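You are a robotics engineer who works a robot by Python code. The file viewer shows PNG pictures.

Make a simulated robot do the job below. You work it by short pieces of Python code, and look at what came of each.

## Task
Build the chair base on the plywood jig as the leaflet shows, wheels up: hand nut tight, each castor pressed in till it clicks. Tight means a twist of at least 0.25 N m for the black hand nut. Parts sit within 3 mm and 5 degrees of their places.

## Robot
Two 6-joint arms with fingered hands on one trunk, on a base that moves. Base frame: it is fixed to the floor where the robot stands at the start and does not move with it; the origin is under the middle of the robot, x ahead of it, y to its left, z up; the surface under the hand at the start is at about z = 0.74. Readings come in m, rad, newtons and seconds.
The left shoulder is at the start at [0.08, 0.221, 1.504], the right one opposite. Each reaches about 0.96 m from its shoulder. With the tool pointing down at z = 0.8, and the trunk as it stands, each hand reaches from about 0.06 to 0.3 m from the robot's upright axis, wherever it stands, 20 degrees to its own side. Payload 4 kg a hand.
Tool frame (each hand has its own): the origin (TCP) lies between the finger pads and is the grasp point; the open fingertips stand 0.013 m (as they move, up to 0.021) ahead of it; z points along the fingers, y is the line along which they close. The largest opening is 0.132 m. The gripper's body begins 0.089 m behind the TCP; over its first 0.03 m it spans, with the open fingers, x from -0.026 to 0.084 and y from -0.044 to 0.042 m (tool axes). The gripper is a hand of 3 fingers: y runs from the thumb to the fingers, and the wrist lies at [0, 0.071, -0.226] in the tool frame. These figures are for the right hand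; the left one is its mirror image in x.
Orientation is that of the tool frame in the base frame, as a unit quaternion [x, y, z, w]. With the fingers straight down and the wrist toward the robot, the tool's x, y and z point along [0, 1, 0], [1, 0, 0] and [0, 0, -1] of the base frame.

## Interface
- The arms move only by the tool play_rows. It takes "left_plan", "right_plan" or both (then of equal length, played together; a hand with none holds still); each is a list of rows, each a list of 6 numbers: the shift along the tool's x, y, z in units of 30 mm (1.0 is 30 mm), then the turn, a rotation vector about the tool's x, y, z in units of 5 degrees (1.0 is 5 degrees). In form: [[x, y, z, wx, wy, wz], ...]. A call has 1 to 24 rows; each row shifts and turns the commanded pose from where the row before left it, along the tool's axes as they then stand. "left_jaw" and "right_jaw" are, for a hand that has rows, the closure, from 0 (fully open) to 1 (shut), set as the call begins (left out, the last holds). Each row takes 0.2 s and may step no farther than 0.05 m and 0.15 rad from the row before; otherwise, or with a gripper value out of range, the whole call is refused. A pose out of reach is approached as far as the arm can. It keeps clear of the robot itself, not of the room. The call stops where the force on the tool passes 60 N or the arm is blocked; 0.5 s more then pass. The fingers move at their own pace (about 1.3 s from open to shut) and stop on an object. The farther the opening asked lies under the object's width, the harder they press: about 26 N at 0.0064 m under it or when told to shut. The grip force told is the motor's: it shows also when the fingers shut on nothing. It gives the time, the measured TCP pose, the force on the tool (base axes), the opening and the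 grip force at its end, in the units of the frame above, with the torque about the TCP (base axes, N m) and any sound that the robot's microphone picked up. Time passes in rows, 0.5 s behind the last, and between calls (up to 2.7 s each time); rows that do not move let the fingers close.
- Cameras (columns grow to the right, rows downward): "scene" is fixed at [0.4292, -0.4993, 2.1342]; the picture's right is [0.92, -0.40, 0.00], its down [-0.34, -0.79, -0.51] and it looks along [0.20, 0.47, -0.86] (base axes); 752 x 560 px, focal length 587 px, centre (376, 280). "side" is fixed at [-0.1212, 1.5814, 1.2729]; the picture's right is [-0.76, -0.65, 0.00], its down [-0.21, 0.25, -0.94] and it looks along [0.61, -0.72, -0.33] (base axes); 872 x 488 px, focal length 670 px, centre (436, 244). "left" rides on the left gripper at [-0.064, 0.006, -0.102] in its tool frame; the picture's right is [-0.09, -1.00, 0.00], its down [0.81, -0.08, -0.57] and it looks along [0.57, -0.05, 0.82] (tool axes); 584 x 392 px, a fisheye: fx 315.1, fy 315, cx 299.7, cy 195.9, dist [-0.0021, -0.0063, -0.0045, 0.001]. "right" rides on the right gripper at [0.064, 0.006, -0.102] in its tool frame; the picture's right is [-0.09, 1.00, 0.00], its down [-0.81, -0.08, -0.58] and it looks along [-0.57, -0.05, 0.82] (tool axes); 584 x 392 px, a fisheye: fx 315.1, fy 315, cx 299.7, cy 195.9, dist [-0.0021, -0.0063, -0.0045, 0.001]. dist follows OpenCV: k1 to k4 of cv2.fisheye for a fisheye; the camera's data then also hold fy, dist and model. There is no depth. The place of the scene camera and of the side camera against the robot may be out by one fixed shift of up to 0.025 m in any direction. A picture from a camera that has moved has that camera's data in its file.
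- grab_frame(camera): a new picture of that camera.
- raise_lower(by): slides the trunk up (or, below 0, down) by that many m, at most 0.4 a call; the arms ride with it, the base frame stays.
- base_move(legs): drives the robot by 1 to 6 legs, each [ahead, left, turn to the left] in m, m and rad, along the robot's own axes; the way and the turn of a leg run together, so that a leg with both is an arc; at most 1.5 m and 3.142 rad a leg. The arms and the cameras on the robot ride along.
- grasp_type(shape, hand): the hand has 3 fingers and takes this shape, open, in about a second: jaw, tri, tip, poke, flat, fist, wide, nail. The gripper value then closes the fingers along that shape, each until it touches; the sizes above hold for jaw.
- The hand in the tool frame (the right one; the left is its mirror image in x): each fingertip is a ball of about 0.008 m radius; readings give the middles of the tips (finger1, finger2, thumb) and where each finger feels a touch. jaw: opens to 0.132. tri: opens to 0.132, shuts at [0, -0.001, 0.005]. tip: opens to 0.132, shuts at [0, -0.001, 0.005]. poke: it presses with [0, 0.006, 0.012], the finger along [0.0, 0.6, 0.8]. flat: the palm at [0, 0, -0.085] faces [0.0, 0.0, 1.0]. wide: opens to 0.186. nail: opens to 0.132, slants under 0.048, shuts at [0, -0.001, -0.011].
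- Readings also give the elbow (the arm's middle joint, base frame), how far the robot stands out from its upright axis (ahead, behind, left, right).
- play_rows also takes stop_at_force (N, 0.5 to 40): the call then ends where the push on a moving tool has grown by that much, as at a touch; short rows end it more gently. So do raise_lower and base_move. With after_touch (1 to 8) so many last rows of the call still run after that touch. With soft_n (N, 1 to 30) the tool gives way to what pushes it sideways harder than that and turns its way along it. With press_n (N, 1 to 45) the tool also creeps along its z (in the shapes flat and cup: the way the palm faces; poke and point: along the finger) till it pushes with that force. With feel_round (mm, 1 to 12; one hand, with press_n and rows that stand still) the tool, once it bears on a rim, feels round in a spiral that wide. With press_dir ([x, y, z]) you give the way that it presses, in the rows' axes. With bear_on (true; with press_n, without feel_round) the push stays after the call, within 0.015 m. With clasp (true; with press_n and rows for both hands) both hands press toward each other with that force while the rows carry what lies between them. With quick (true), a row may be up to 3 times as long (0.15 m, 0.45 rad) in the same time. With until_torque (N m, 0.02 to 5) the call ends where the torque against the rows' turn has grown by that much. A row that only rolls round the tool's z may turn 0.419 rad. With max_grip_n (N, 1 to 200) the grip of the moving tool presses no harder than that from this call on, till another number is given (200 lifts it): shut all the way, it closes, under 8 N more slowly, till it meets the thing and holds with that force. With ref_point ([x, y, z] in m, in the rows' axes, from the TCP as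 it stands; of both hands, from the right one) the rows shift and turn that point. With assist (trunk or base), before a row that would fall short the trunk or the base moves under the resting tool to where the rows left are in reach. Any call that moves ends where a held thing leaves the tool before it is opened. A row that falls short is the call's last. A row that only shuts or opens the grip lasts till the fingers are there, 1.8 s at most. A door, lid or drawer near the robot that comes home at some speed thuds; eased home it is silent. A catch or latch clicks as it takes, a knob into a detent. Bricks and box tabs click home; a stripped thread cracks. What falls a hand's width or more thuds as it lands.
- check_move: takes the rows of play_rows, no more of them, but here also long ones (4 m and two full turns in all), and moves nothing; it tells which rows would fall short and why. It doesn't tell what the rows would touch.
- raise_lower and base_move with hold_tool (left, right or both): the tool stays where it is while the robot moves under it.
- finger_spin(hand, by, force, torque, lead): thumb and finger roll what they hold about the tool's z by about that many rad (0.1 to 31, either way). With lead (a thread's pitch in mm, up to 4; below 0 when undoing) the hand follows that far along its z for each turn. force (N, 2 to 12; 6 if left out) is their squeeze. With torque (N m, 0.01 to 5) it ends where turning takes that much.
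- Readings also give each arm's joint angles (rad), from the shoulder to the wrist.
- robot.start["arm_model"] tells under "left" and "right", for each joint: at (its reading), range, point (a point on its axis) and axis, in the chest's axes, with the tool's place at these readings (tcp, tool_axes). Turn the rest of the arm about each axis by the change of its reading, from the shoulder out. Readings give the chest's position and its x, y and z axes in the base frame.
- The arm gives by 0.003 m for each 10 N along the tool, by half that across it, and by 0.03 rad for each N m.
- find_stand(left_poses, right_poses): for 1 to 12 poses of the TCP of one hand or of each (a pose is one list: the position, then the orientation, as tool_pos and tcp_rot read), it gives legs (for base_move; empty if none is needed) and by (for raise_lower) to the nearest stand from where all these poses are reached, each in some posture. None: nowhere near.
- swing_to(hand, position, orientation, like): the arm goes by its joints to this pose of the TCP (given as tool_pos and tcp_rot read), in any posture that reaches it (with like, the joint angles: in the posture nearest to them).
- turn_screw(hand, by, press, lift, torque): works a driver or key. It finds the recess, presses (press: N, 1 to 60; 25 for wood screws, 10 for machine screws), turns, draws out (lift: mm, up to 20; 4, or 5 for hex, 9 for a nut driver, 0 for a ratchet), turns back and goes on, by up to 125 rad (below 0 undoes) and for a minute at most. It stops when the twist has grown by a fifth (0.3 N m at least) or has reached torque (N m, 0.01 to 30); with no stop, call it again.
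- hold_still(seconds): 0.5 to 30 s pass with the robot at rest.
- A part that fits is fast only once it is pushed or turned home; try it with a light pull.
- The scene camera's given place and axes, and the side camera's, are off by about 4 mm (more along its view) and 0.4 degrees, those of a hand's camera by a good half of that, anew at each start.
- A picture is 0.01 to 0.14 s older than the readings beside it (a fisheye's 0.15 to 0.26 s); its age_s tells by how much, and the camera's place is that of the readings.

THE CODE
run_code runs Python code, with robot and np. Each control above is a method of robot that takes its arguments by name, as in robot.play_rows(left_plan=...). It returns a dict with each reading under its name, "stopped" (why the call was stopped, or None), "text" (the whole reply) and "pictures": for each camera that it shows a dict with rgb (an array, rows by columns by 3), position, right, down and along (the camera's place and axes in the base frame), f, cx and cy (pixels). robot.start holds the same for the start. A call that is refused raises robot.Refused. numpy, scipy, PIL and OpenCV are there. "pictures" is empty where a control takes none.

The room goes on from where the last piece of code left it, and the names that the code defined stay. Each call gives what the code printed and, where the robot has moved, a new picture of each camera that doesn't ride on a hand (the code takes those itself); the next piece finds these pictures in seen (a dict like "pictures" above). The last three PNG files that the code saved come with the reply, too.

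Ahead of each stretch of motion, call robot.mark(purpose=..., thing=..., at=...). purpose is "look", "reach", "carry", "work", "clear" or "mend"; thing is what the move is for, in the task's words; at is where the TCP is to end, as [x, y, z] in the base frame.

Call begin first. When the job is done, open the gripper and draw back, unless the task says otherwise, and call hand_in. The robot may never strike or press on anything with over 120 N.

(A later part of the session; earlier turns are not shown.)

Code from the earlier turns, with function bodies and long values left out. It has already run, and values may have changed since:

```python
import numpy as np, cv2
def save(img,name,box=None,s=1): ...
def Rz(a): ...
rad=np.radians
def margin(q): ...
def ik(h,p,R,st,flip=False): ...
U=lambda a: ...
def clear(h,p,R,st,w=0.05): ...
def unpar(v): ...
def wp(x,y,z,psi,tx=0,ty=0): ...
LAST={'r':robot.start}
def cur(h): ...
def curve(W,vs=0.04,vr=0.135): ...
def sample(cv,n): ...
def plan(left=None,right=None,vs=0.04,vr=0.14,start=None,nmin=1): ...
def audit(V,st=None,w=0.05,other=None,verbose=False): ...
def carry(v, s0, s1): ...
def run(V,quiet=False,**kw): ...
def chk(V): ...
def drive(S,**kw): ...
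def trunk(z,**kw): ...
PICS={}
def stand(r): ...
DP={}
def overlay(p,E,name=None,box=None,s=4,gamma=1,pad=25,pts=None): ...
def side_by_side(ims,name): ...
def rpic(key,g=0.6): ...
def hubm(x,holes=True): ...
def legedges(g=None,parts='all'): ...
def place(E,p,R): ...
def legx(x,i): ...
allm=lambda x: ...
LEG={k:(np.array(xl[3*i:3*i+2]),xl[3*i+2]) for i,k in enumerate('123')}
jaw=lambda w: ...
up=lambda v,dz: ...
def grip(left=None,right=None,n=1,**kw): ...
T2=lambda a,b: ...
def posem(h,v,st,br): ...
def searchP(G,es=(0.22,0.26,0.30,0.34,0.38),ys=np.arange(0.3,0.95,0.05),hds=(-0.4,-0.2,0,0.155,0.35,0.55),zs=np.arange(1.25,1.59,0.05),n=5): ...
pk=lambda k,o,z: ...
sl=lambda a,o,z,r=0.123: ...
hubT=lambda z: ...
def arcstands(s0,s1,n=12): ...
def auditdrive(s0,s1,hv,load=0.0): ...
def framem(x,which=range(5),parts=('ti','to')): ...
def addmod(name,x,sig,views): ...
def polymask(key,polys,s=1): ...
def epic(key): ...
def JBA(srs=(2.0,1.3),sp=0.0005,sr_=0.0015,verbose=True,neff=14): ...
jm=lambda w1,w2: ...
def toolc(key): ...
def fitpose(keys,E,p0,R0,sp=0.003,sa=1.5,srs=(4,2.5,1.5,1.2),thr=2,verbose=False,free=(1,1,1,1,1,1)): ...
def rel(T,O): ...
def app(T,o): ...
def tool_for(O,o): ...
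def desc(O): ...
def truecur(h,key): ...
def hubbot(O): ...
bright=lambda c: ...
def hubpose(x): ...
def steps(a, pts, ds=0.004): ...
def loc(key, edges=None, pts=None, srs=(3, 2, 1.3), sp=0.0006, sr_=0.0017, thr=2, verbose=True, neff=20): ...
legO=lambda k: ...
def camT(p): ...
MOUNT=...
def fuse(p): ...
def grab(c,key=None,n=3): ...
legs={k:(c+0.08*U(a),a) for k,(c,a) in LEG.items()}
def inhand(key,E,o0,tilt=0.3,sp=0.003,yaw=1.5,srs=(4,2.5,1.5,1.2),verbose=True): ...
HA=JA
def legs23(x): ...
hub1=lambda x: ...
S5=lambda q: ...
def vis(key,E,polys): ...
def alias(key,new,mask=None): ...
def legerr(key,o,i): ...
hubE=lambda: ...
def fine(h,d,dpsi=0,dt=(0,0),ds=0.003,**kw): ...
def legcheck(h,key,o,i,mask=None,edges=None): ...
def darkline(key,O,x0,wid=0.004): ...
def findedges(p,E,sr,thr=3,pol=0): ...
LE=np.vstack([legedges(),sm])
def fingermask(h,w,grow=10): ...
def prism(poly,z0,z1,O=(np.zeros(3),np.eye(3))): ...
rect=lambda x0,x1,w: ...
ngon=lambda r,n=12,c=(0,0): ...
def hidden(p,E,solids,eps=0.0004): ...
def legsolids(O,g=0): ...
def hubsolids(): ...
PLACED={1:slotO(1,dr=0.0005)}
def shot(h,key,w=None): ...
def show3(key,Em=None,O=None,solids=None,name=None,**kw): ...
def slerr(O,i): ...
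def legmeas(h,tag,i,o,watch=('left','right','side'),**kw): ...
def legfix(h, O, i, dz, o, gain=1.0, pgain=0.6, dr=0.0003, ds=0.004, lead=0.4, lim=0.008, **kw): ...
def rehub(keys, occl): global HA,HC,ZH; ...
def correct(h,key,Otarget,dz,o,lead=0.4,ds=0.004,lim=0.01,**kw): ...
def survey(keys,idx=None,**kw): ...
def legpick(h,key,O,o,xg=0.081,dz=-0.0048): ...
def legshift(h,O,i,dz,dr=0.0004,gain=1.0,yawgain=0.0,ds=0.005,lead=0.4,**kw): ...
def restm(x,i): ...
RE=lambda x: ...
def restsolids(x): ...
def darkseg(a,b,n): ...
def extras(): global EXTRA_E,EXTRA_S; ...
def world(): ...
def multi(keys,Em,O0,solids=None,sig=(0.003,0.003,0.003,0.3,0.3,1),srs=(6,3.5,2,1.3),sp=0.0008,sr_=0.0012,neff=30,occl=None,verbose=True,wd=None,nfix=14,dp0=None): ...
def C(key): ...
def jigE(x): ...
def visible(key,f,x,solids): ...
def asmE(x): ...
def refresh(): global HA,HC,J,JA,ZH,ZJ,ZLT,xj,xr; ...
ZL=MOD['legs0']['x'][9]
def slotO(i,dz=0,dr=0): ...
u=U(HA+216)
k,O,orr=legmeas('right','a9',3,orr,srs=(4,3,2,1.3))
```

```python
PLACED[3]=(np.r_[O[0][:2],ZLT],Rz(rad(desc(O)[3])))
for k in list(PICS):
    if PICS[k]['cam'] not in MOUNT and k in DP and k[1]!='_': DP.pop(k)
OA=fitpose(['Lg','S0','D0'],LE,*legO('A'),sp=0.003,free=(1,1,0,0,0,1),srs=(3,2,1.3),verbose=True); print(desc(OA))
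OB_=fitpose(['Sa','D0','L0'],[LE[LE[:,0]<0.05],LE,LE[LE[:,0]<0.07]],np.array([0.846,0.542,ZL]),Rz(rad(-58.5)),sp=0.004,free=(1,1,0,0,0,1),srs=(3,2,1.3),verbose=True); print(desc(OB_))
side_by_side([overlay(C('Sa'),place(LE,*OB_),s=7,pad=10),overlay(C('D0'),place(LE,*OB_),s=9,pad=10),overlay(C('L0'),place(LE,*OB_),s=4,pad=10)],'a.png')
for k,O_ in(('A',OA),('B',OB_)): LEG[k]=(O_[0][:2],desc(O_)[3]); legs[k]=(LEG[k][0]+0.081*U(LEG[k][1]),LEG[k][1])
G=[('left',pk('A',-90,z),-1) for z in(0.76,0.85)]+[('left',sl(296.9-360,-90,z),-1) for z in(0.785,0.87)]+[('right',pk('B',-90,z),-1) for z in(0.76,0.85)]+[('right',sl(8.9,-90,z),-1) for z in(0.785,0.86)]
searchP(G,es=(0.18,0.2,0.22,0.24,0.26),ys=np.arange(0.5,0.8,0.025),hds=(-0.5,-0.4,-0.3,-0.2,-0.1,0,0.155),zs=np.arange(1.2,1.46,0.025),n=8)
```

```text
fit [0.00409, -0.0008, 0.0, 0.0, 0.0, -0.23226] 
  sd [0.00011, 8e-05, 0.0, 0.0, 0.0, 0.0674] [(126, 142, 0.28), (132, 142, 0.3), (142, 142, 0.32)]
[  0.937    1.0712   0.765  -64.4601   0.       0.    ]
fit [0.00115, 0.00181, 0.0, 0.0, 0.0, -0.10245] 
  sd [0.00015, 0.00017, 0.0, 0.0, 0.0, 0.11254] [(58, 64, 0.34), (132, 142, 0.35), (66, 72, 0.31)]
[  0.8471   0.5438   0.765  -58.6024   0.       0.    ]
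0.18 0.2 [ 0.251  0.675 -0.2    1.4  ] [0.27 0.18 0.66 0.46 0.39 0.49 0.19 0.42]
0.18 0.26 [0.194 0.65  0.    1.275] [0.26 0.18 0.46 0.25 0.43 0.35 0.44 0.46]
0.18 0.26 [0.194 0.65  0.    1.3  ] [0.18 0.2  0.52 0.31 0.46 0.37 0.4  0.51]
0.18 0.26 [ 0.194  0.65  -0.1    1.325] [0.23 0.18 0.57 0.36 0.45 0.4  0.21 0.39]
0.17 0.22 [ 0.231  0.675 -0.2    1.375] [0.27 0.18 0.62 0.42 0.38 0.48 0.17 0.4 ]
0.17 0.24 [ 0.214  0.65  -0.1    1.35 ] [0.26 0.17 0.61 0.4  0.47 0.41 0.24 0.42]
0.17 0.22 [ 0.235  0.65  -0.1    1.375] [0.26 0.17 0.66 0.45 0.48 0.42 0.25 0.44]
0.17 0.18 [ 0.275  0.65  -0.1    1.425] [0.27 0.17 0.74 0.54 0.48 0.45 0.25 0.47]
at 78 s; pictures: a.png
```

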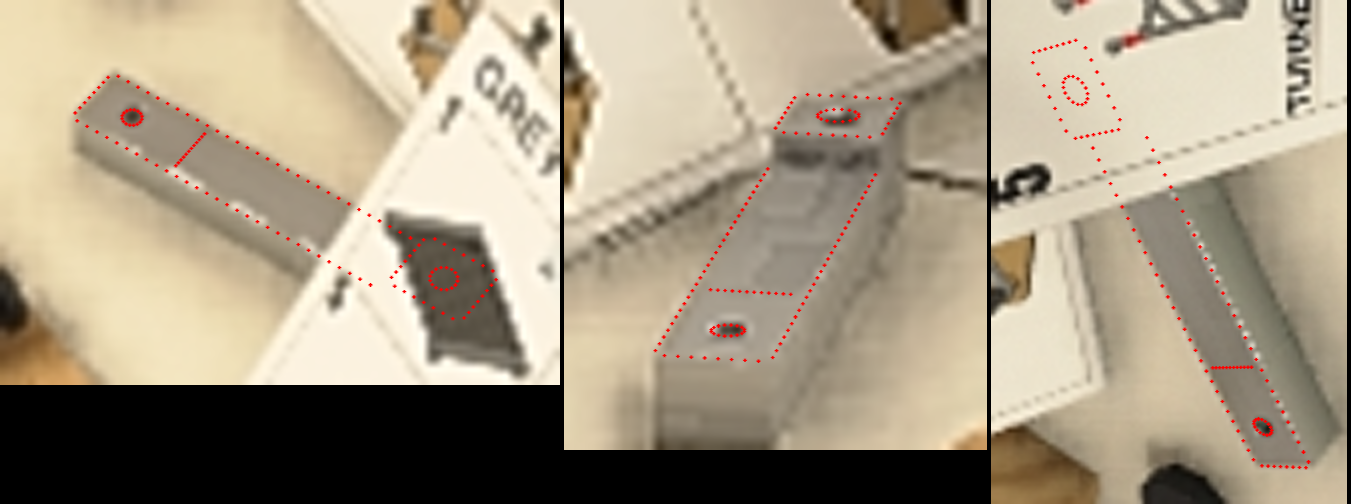

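```python
S3=np.array([0.215,0.65,-0.1,1.35]); s=stand(LAST['r'])
preA=pk('A',-90,0.82); preB=pk('B',-90,0.83); eL=carry(preA,S3,s); eR=carry(preB,S3,s); print(eL,eR)
auditdrive(s,np.r_[S3[:3],s[3]],{'left':eL,'right':eR})
for h,v in(('left',preA),('right',preB)): print(h,[clear(h,*unpar(up(v,dz)),S3) for dz in(0.1,0.05,0,-0.06)])
a=cur('right'); Vr=plan(right=[up(a,0.045),wp(0.60,0.70,0.88,-62),eR],vs=0.04,vr=0.145)['right']; Vr=np.vstack([Vr[:1]]*2+[Vr])
d=desc(PLACED[1]); g1=wp(*(d[:2]+0.06*U(d[3])),ZLT-0.005,d[3]+90)
Vl=sample(curve([truecur('left','L_a9'),up(g1,0.045),g1]),10); Vl=np.vstack([Vl[:1]]*(len(Vr)-len(Vl))+[Vl])
V={'left':Vl,'right':Vr}; audit(V); print(g1)
```

```text
[   0.9372    0.9946    0.9199 -160.0393    0.        0.    ] [   0.8042    0.4816    0.9299 -154.1816    0.        0.    ]
left drive clear (np.float64(0.08980885463210073), 'wall') tcp to obstacles 0.144
right drive clear (np.float64(0.04408117453602215), 'leafD') tcp to obstacles 0.126
  base to table leg 0.007 edge 0.24
left [(np.float64(0.08981174935081832), 'wall'), (np.float64(0.09002914018380025), 'wall'), (np.float64(0.08978876081693885), 'wall'), (np.float64(0.0895744912828903), 'holder')]
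right [(np.float64(0.04532353265498871), 'leafD'), (np.float64(0.0417444627363484), 'leafD'), (np.float64(0.05573363215960667), 'leafD'), (np.float64(0.036619019873324776), 'leafC')]
left: 19 rows, joint margin 0.10 (row 15, joint 5), max step 0.08, clear 0.256 holder (row 19), end q [ 0.24 -0.14  1.66  0.17 -0.84  2.88]
right: 19 rows, joint margin 0.17 (row 5, joint 4), max step 0.11, clear 0.082 leafD (row 19), end q [-0.13  0.5   1.25  0.36 -1.14  2.57]
   arm gap 0.165 (row 4)
[  0.6679   0.9276   0.7859 171.3764   0.       0.    ]
at 78 s; pictures: none, as the robot has not moved
```

```python
robot.mark(purpose='mend',thing='first leg, off its pin hole since the hub shifted (right hand heads for the fourth leg)',at=g1[:3].tolist())
r=run(V,right_jaw=jaw(0.052))
shot('left','L_b1'); shot('right','R_b1'); shot('side','D_b1')
survey(['L_b1','D_b1'])
r=grip(left=1); shot('left','L_b2')
P1=PLACED.pop(1); O=multi(['L_b2'],LE,P1,legsolids,sig=(0.001,0.001,0.0002,0.03,0.03,0.3),srs=(4,3,2,1.3)); slerr(O,1)
show3('L_b2',LE,O,legsolids,'l.png',box=(150,130,420,360),s=5,gamma=0.7); save(PICS['R_b1']['rgb'],'r.png',s=2.5)
```

```text
left [  0.6678   0.9277   0.7844 171.4015   0.       0.    ] F [-0.3, -0.4, 1.2] T [-0.03, -0.01, 0.0] w 0.0511 g 0.0
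right [   0.8044    0.4806    0.9294 -154.2658    0.194    -0.1219] F [0.5, -0.4, -0.1] T [0.0, 0.0, -0.01] w 0.052 g 0.0
  stand [ 0.1496  0.7211 -0.1974  1.4507] t 84.3 ["left joints allow a turn about the tool's z of: [2.269, 0.0]", "right joints allow a turn about the tool's z of: [0.349, -1.571]"]
multi [ 0.652   0.8245  0.79    8.8666 -0.0042 -0.0023] sd [0.1  0.19 0.14] {'L_b1': [-1.2, -1.3, -0.3], 'D_b1': [-0.1, 0.1, -0.2]} [('L_b1', 0, 51, 0.41), ('L_b1', 1, 141, 0.33), ('D_b1', 0, 65, 0.26), ('D_b1', 1, 132, 0.2)]
hub - frame [0.2563 0.4591] -0.07268001190094076
1 leg vs slot: radial 0.8 lateral -0.1 up -0.6 | far end lateral 1.0 up -0.6 | roll -0.0
2 leg vs slot: radial 0.3 lateral 0.1 up -0.2 | far end lateral 0.7 up -0.2 | roll 0.0
3 leg vs slot: radial -0.1 lateral 0.5 up -0.4 | far end lateral 0.5 up -0.4 | roll 0.0
left [  0.6683   0.9277   0.784  171.4015  -0.0122  -0.1616] F [1.7, -0.2, -0.2] T [0.0, 0.03, 0.02] w 0.0278 g 25.6
  stand [ 0.1501  0.7211 -0.1975  1.4507] t 85.9 ["left joints allow a turn about the tool's z of: [2.269, 0.0]", 'left_touch: [[-0.0122, 0.0163, 0.0048], [0.0117, 0.0161, 0.0054], [-0.0003, -0.0142, 0.0029]]']
  tips [[-0.012, 0.0214, 0.0056], [0.012, 0.0214, 0.0046], [-0.0003, -0.0194, 0.0034]]
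multi [ 0.6589  0.868   0.7904 81.3094  0.0021  0.0185] sd [0.1  0.19 0.14] {'L_b2': [-1.5, -0.1, 0.5]} [('L_b2', 0, 523, 0.22), ('L_b2', 1, 81, 0.22)]
leg vs slot: radial 1.0 lateral 0.1 up -0.5 | far end lateral 0.9 up -0.6 | roll -0.0
at 86 s; pictures: scene, side, l.png, r.png
```

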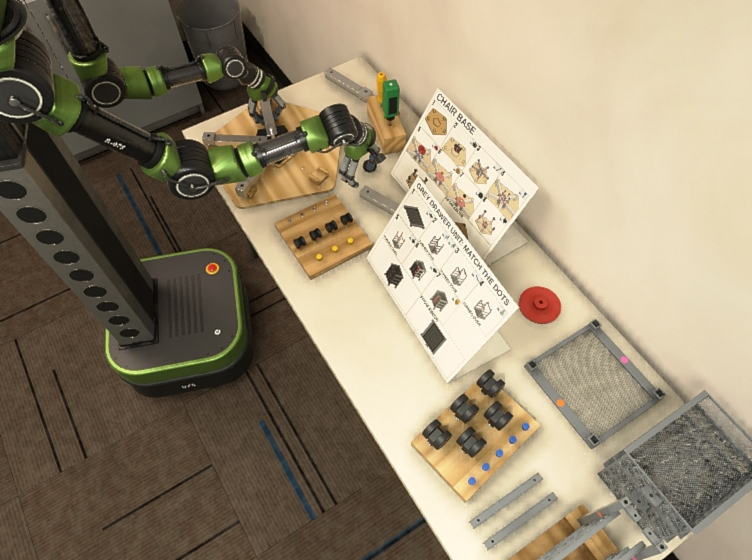

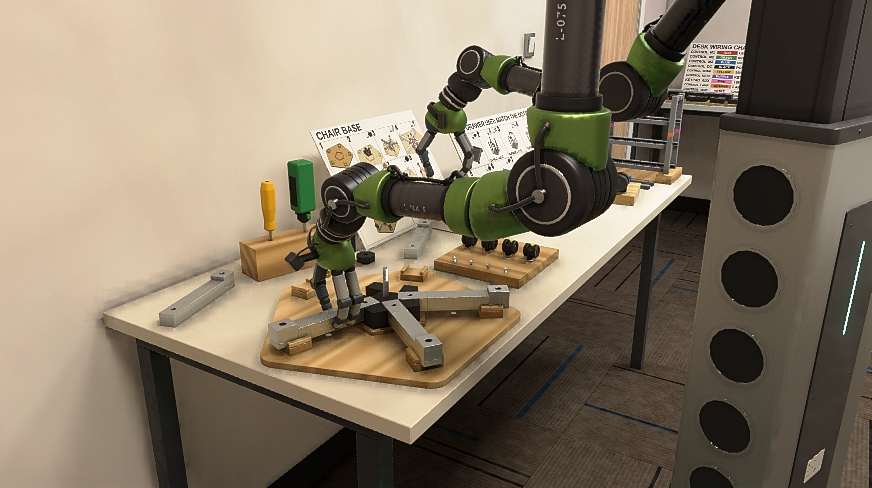

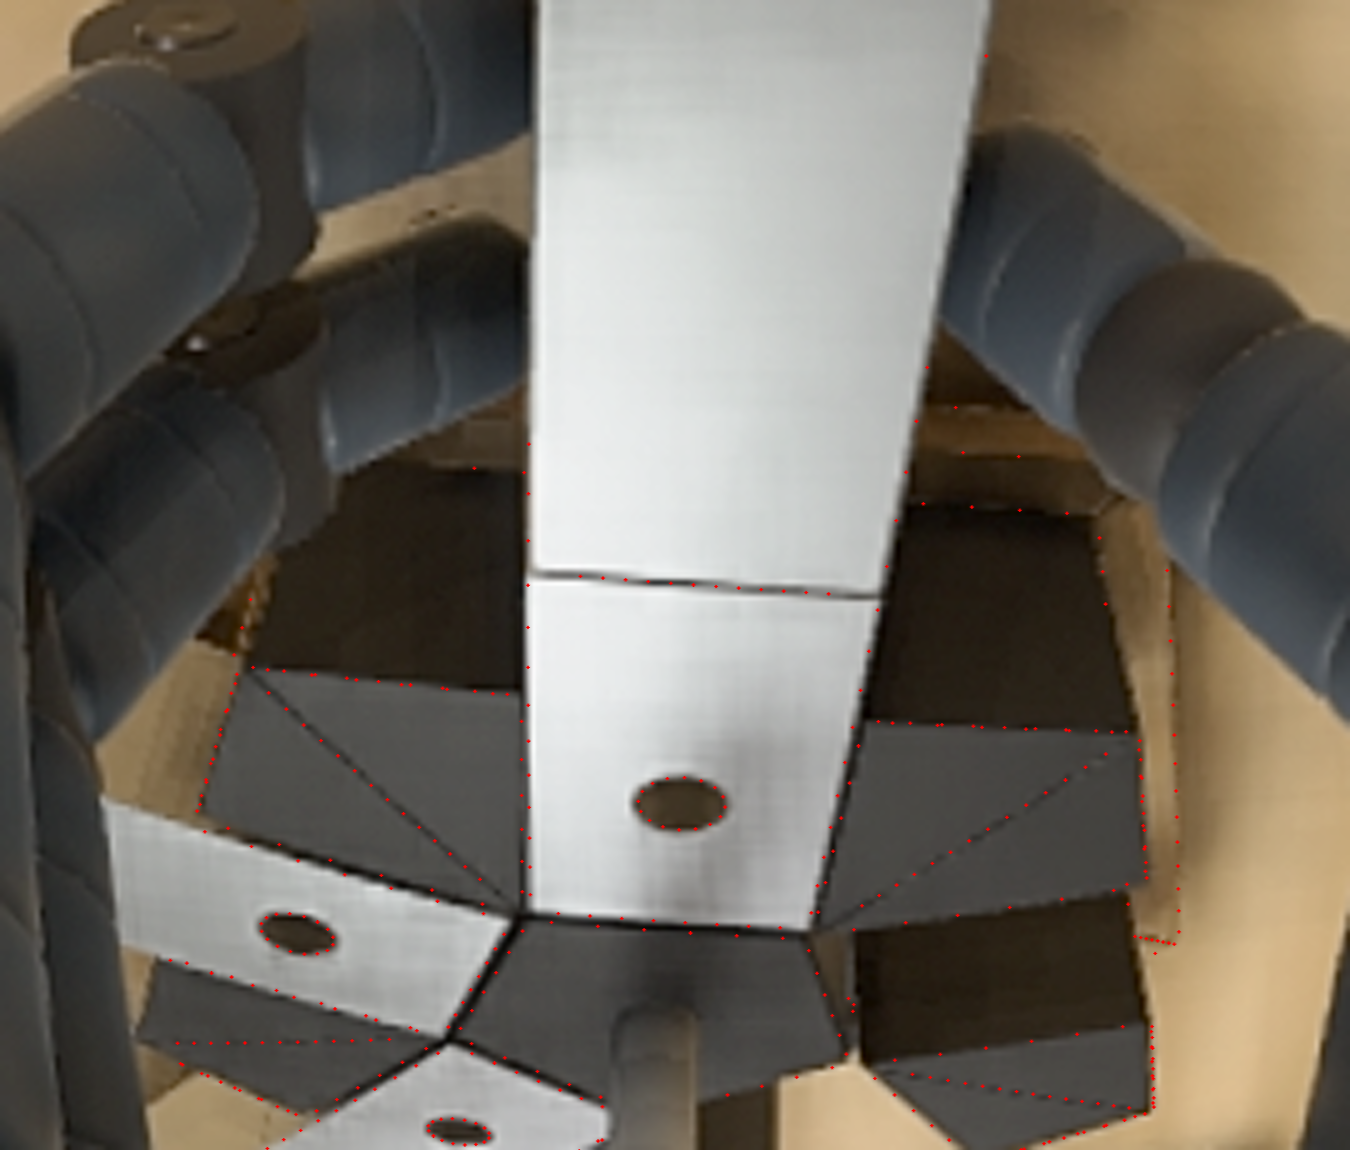

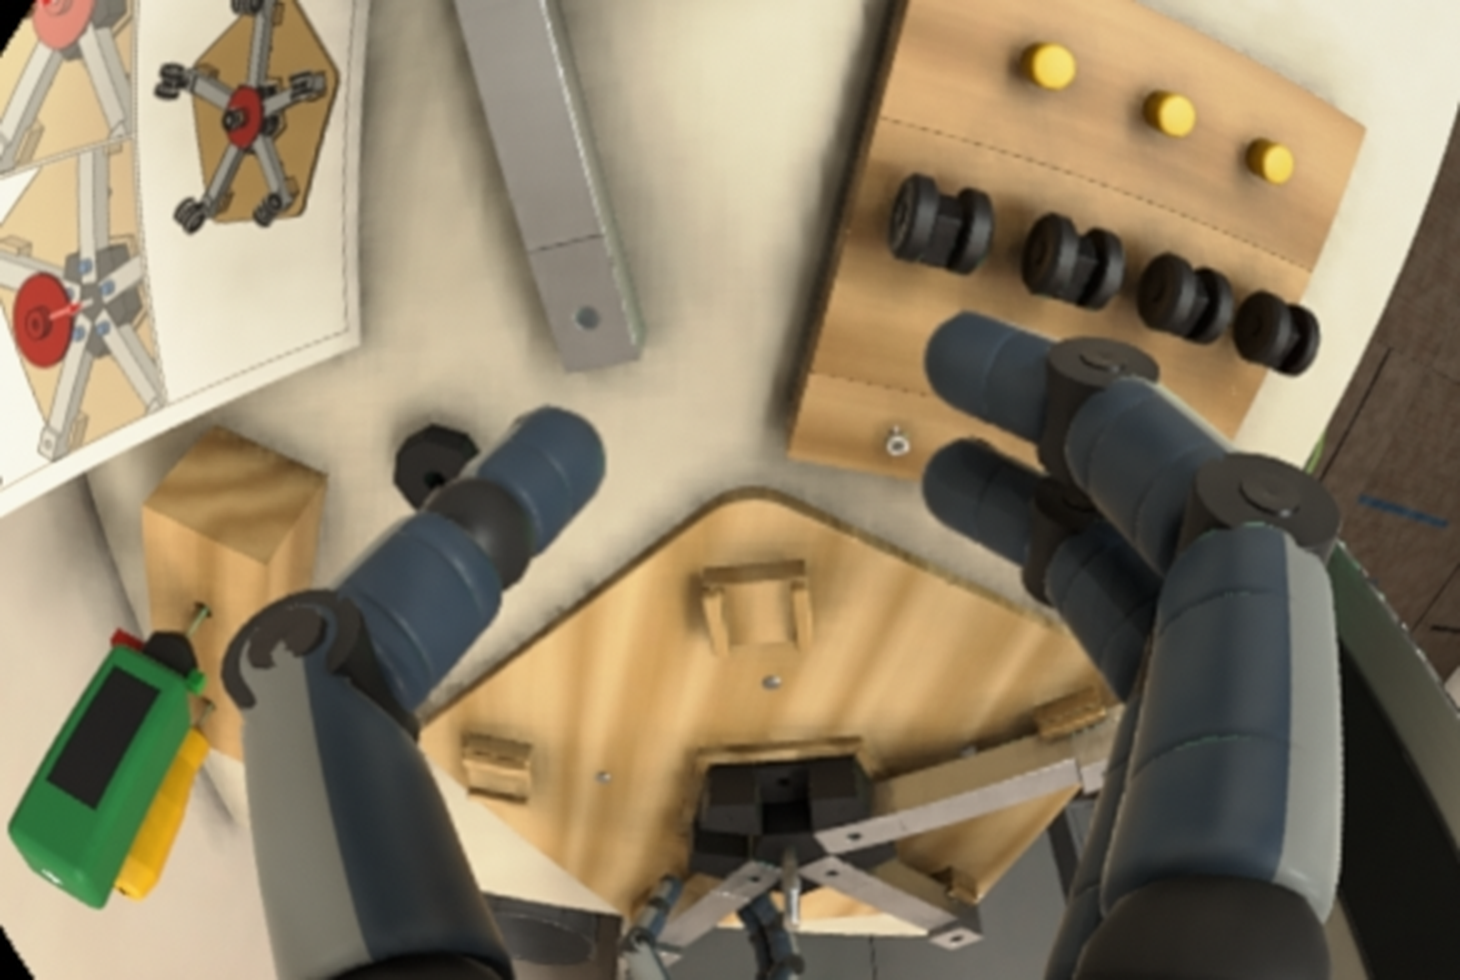

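```python
u=U(HA+72); r=fine('left',np.r_[-0.0019*u,0.0004],ds=0.001)
shot('left','L_b3'); O=multi(['L_b3'],LE,O,legsolids,sig=(0.001,0.001,0.0002,0.03,0.03,0.3),srs=(4,3,2,1.3)); slerr(O,1)
show3('L_b3',LE,O,legsolids,'l.png',box=(200,230,380,360),s=7,gamma=0.7)
```

```text
left [  0.6671   0.9263   0.7866 171.4015   0.       0.    ] F [1.8, -0.6, -0.6] T [-0.04, -0.01, -0.04] w 0.0278 g 26.1
  stand [ 0.1501  0.7212 -0.1974  1.4507] t 86.8 ["left joints allow a turn about the tool's z of: [2.269, 0.0]", 'left_touch: [[-0.0108, 0.0154, 0.0043], [0.0116, 0.0159, 0.0037], [-0.0002, -0.0144, 0.0032]]']
multi [ 0.6587  0.8705  0.7905 81.1006  0.002   0.0161] sd [0.1  0.24 0.15] {'L_b3': [0.7, -0.1, -1.8]} [('L_b3', 0, 513, 0.22), ('L_b3', 1, 58, 0.42)]
leg vs slot: radial 3.5 lateral 0.7 up -0.4 | far end lateral 0.9 up -0.4 | roll -0.0
at 87 s; pictures: scene, side, l.png
```

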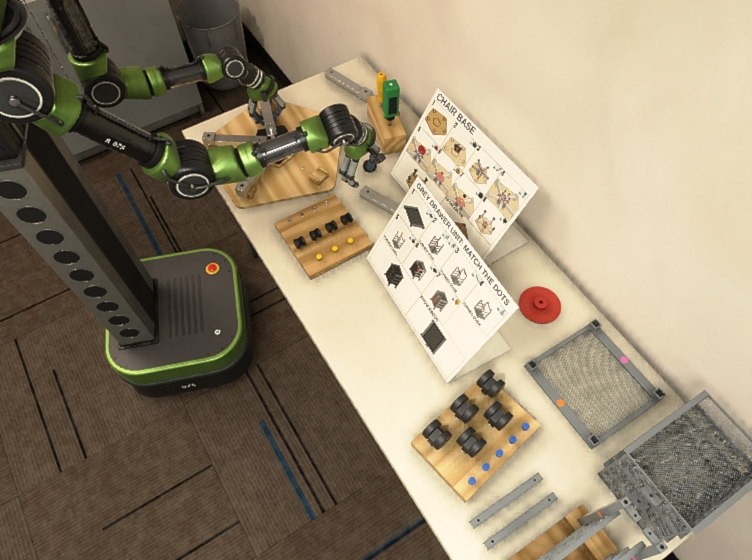

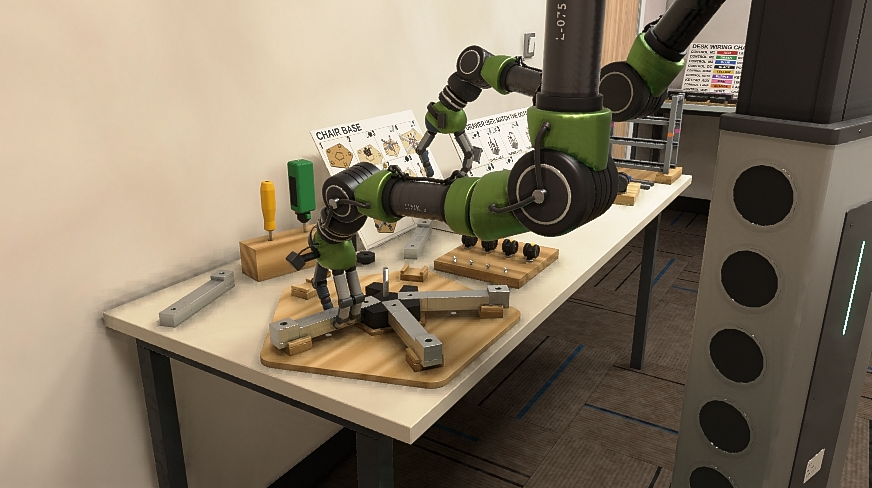

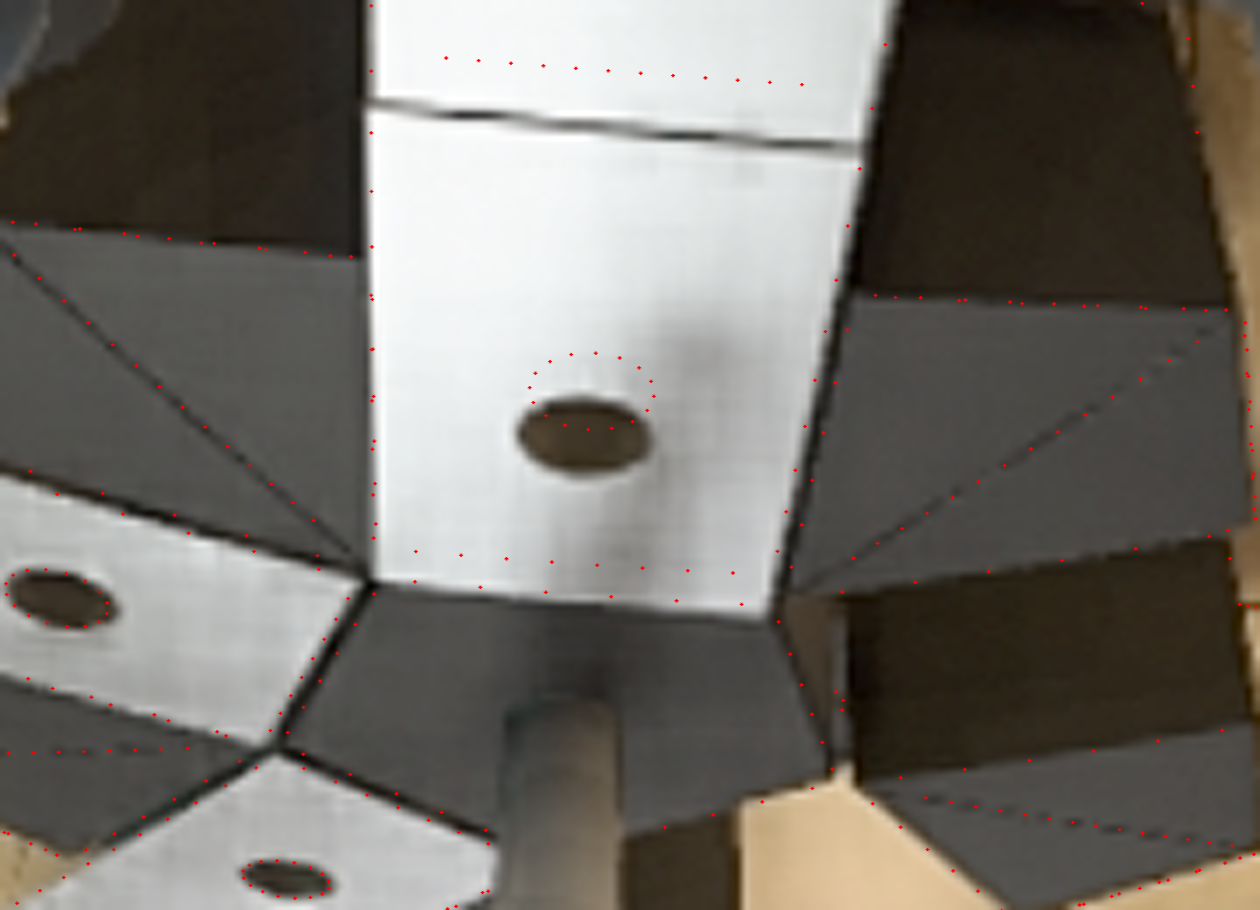

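```python
Ob2=multi(['L_b2'],LE,P1,legsolids,sig=(0.001,0.001,0.0002,0.03,0.03,0.3),srs=(4,3,2,1.3)); o1=rel(toolc('L_b2'),Ob2)
O=multi(['L_b3'],LE,app(PICS['L_b3']['tool'],o1),legsolids,sig=(0.002,0.002,0.002,0.2,0.2,0.3),srs=(5,4,3,2,1.3)); slerr(O,1); print(o1[0],rel(toolc('L_b3'),O)[0]); print(truecur('left','L_b2'),truecur('left','L_b3'))
side_by_side([show3('L_b2',LE,Ob2,legsolids,box=(230,270,340,350),s=7,gamma=0.7),show3('L_b3',LE,O,legsolids,box=(230,270,340,350),s=7,gamma=0.7)],'l.png')
```

```text
multi [ 0.6589  0.868   0.7904 81.3094  0.0021  0.0185] sd [0.1  0.19 0.14] {'L_b2': [-1.5, -0.1, 0.5]} [('L_b2', 0, 523, 0.22), ('L_b2', 1, 81, 0.22)]
multi [ 0.658   0.8668  0.7915 81.0611 -0.1326  0.1124] sd [0.1  0.25 0.21] {'L_b3': [0.6, 0.3, -1.5]} [('L_b3', 0, 514, 0.21), ('L_b3', 1, 80, 0.25)]
leg vs slot: radial -0.3 lateral 0.7 up 0.6 | far end lateral 0.8 up 0.3 | roll -0.1
[ 0.0609 -0.0003 -0.006 ] [ 0.0608  0.0008 -0.0071]
[  0.6675   0.9282   0.7843 171.4573  -0.0989  -0.0826] [  0.6679   0.9268   0.7843 171.3857  -0.1041  -0.008 ]
at 87 s; pictures: l.png
```

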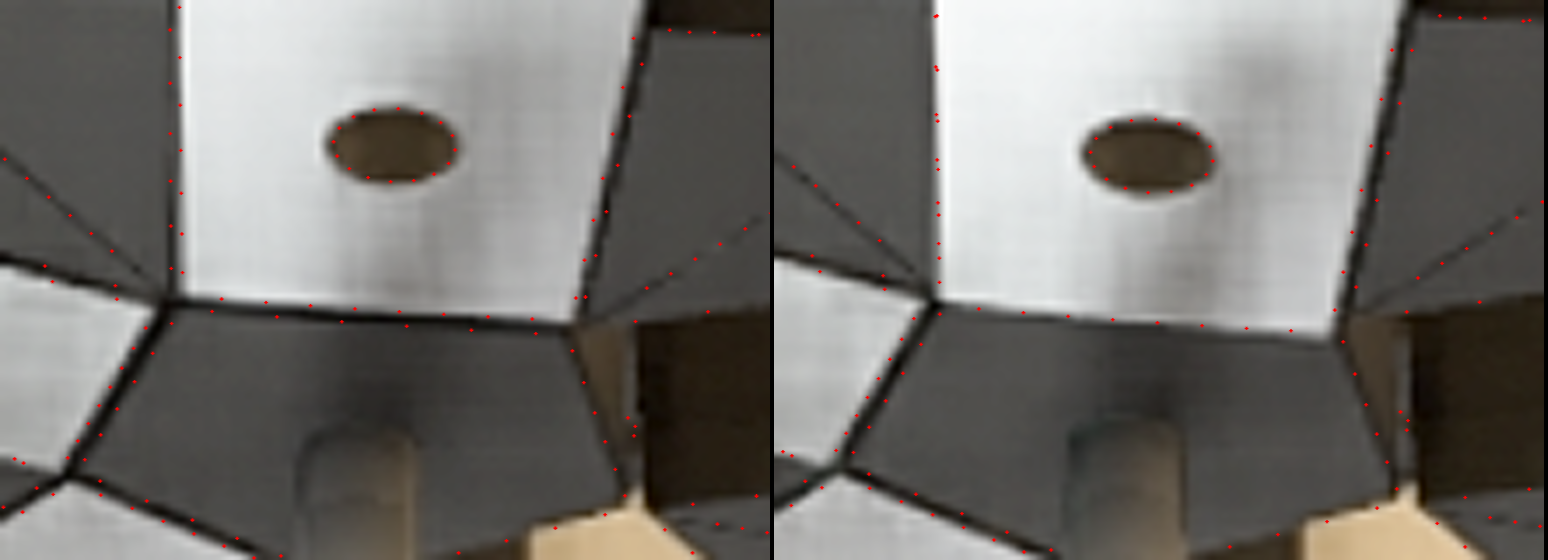

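```python
PLACED[1]=(np.r_[O[0][:2],ZLT-0.0003],Rz(rad(desc(O)[3])))
a=cur('left')
Vl=plan(left=[up(a,0.05),wp(0.70,0.96,0.875,135,2,0),wp(0.76,0.98,0.895,70,18,0),wp(0.80,0.99,0.90,10,28,3),wp(0.85,0.995,0.91,-60,18,3),wp(0.91,0.995,0.918,-120,4,0),eL],vs=0.04,vr=0.148)['left']
Vl=np.vstack([Vl[:1]]*2+[Vl]); V={'left':Vl}; audit(V,w=0.05)
```

```text
left: 45 rows, joint margin 0.02 (row 23, joint 4), max step 0.20, clear 0.124 wall (row 45), end q [ 0.28  0.65  0.96 -0.21 -0.94 -2.81]
   arm gap 0.283 (row 33)
at 87 s; pictures: none, as the robot has not moved
```

```python
Vl=plan(left=[up(a,0.05),wp(0.70,0.96,0.872,135,2,0),wp(0.78,0.98,0.88,70,20,0),wp(0.84,0.99,0.88,10,30,4),wp(0.88,0.995,0.895,-60,20,4),wp(0.92,0.995,0.913,-120,4,0),eL],vs=0.04,vr=0.148)['left']
Vl=np.vstack([Vl[:1]]*2+[Vl]); V={'left':Vl}; audit(V,w=0.05); chk(V)
ms=[margin(ik('left',*unpar(x),stand(LAST['r']))[0]).min() for x in Vl]; assert min(ms)>0.08
robot.mark(purpose='reach',thing='fifth leg (left) and fourth leg (right)',at=pk('A',-90,ZL-0.005)[:3].tolist())
r=run(V,left_jaw=jaw(0.052)); print(eL)
assert not r['stopped']
shot('left','L_b4'); shot('right','R_b4'); shot('side','D_b4'); shot('scene','S_b4')
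survey(['R_b4','D_b4'])
save(PICS['L_b4']['rgb'],'l.png',s=2)
```

```text
left: 46 rows, joint margin 0.10 (row 4, joint 5), max step 0.20, clear 0.124 wall (row 46), end q [ 0.28  0.65  0.96 -0.21 -0.94 -2.81]
   arm gap 0.286 (row 34)
every row is in reach
left fingertips at the last pose, as now bent (base frame): [[0.861, 0.981, 0.887], [0.857, 1.005, 0.886], [0.824, 0.986, 0.867]]
left [   0.9369    0.994     0.9196 -159.9559    0.0657    0.0939] F [0.8, 0.0, 1.3] T [0.0, 0.01, 0.05] w 0.0511 g 0.1
  stand [ 0.1501  0.721  -0.1974  1.4499] t 98.6 ["left joints allow a turn about the tool's z of: [0.0, -1.047]"]
[   0.9372    0.9946    0.9199 -160.0393    0.        0.    ]
multi [ 0.6518  0.8242  0.7901  8.9464  0.0022 -0.0009] sd [0.25 0.29 0.14] {'R_b4': [-0.6, 0.0, -0.1], 'D_b4': [-0.1, 0.1, -0.1]} [('R_b4', 0, 111, 0.42), ('R_b4', 1, 147, 0.31), ('D_b4', 0, 64, 0.25), ('D_b4', 1, 141, 0.15)]
hub - frame [0.1221 0.1332] 0.007119988099059782
2 leg vs slot: radial -0.3 lateral 0.1 up -0.4 | far end lateral 1.3 up -0.4 | roll -0.0
3 leg vs slot: radial -0.9 lateral -0.0 up -0.4 | far end lateral 0.8 up -0.4 | roll -0.0
1 leg vs slot: radial -0.7 lateral 0.5 up -0.4 | far end lateral 0.9 up -0.4 | roll -0.0
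at 99 s; pictures: scene, side, l.png
```

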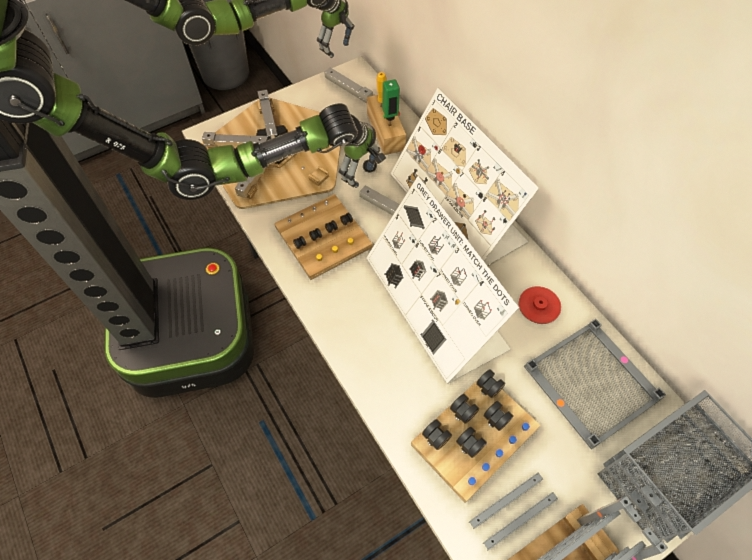

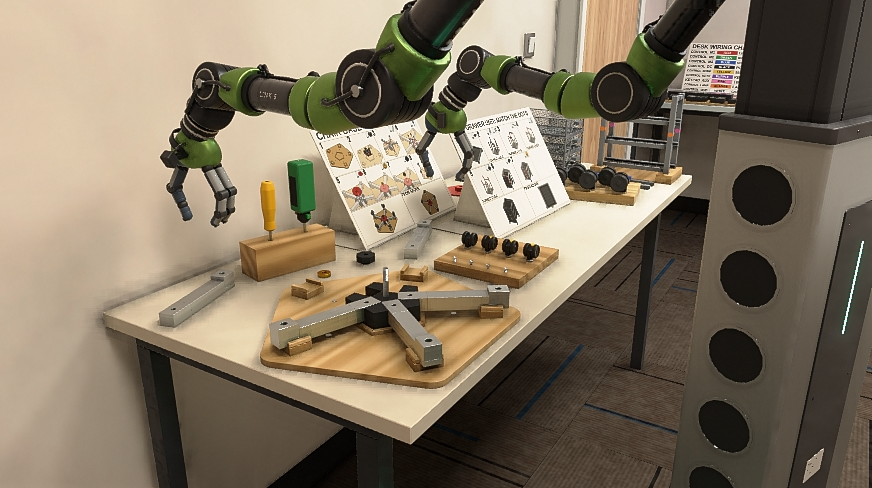

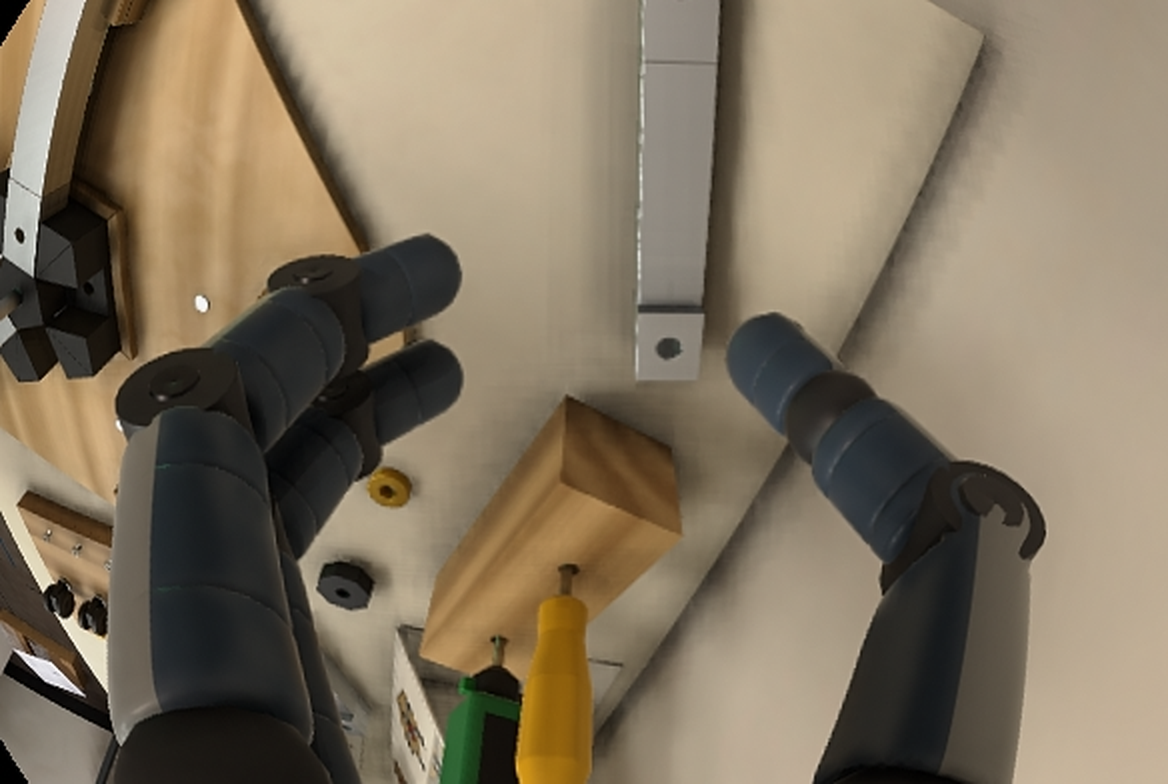

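```python
r=drive(S3); shot('right','R_c0'); shot('left','L_c0')
s=stand(LAST['r']); print([clear(h,*unpar(up(cur(h),dz)),np.r_[s[:3],s[3]+dz]) for h in('left','right') for dz in(0,-0.05,-0.1)])
r=trunk(1.35); shot('right','R_c1'); shot('left','L_c1')
OA=fitpose('L_c1',LE,*legO('A'),sp=0.003,free=(1,1,0.3,0,0,1),srs=(8,5,3,1.5)); print(desc(OA),desc(legO('A')))
OB_=fitpose('R_c1',LE,*legO('B'),sp=0.003,free=(1,1,0.3,0,0,1),srs=(8,5,3,1.5)); print(desc(OB_),desc(legO('B')))
overlay(C('L_c1'),place(LE,*OA),'l.png',box=(0,0,584,392),s=2); overlay(C('R_c1'),place(LE,*OB_),'r.png',box=(0,0,584,392),s=2); save(PICS['R_c0']['rgb'],'a.png',s=2.5)
```

```text
left [   0.9705    0.997     0.9199 -154.2658    0.0361   -0.158 ] F [-0.7, 0.8, -0.3] T [0.0, -0.02, -0.02] w 0.0511 g 0.1
right [   0.8886    0.4739    0.9295 -148.5657    0.1682    0.2999] F [-0.1, 0.2, 1.2] T [-0.02, 0.01, 0.02] w 0.052 g 0.1
  stand [ 0.2145  0.6502 -0.1004  1.4496] t 100.6 []
[(np.float64(0.09141270514029867), 'wall'), (np.float64(0.0916393800113732), 'wall'), (np.float64(0.09139119198148753), 'wall'), (np.float64(0.0436448877888324), 'leafD'), (np.float64(0.040363297107508925), 'leafD'), (np.float64(0.05446135603802812), 'leafD')]
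left [   0.9702    0.9955    0.8215 -154.2658    0.       -0.    ] F [0.5, 0.5, 0.2] T [-0.02, -0.01, 0.01] w 0.0511 g 0.1
right [   0.8883    0.4731    0.831  -148.6656    0.1246    0.4556] F [1.1, -0.8, 0.4] T [0.03, 0.0, -0.01] w 0.052 g 0.1
  stand [ 0.2162  0.6499 -0.1006  1.3523] t 102.5 []
[  0.9358   1.0713   0.7648 -64.6345   0.       0.    ] [  0.937    1.0712   0.765  -64.4601   0.       0.    ]
[  0.8474   0.5437   0.7657 -58.6387   0.       0.    ] [  0.8471   0.5438   0.765  -58.6024   0.       0.    ]
at 103 s; pictures: scene, side, l.png, r.png, a.png
```

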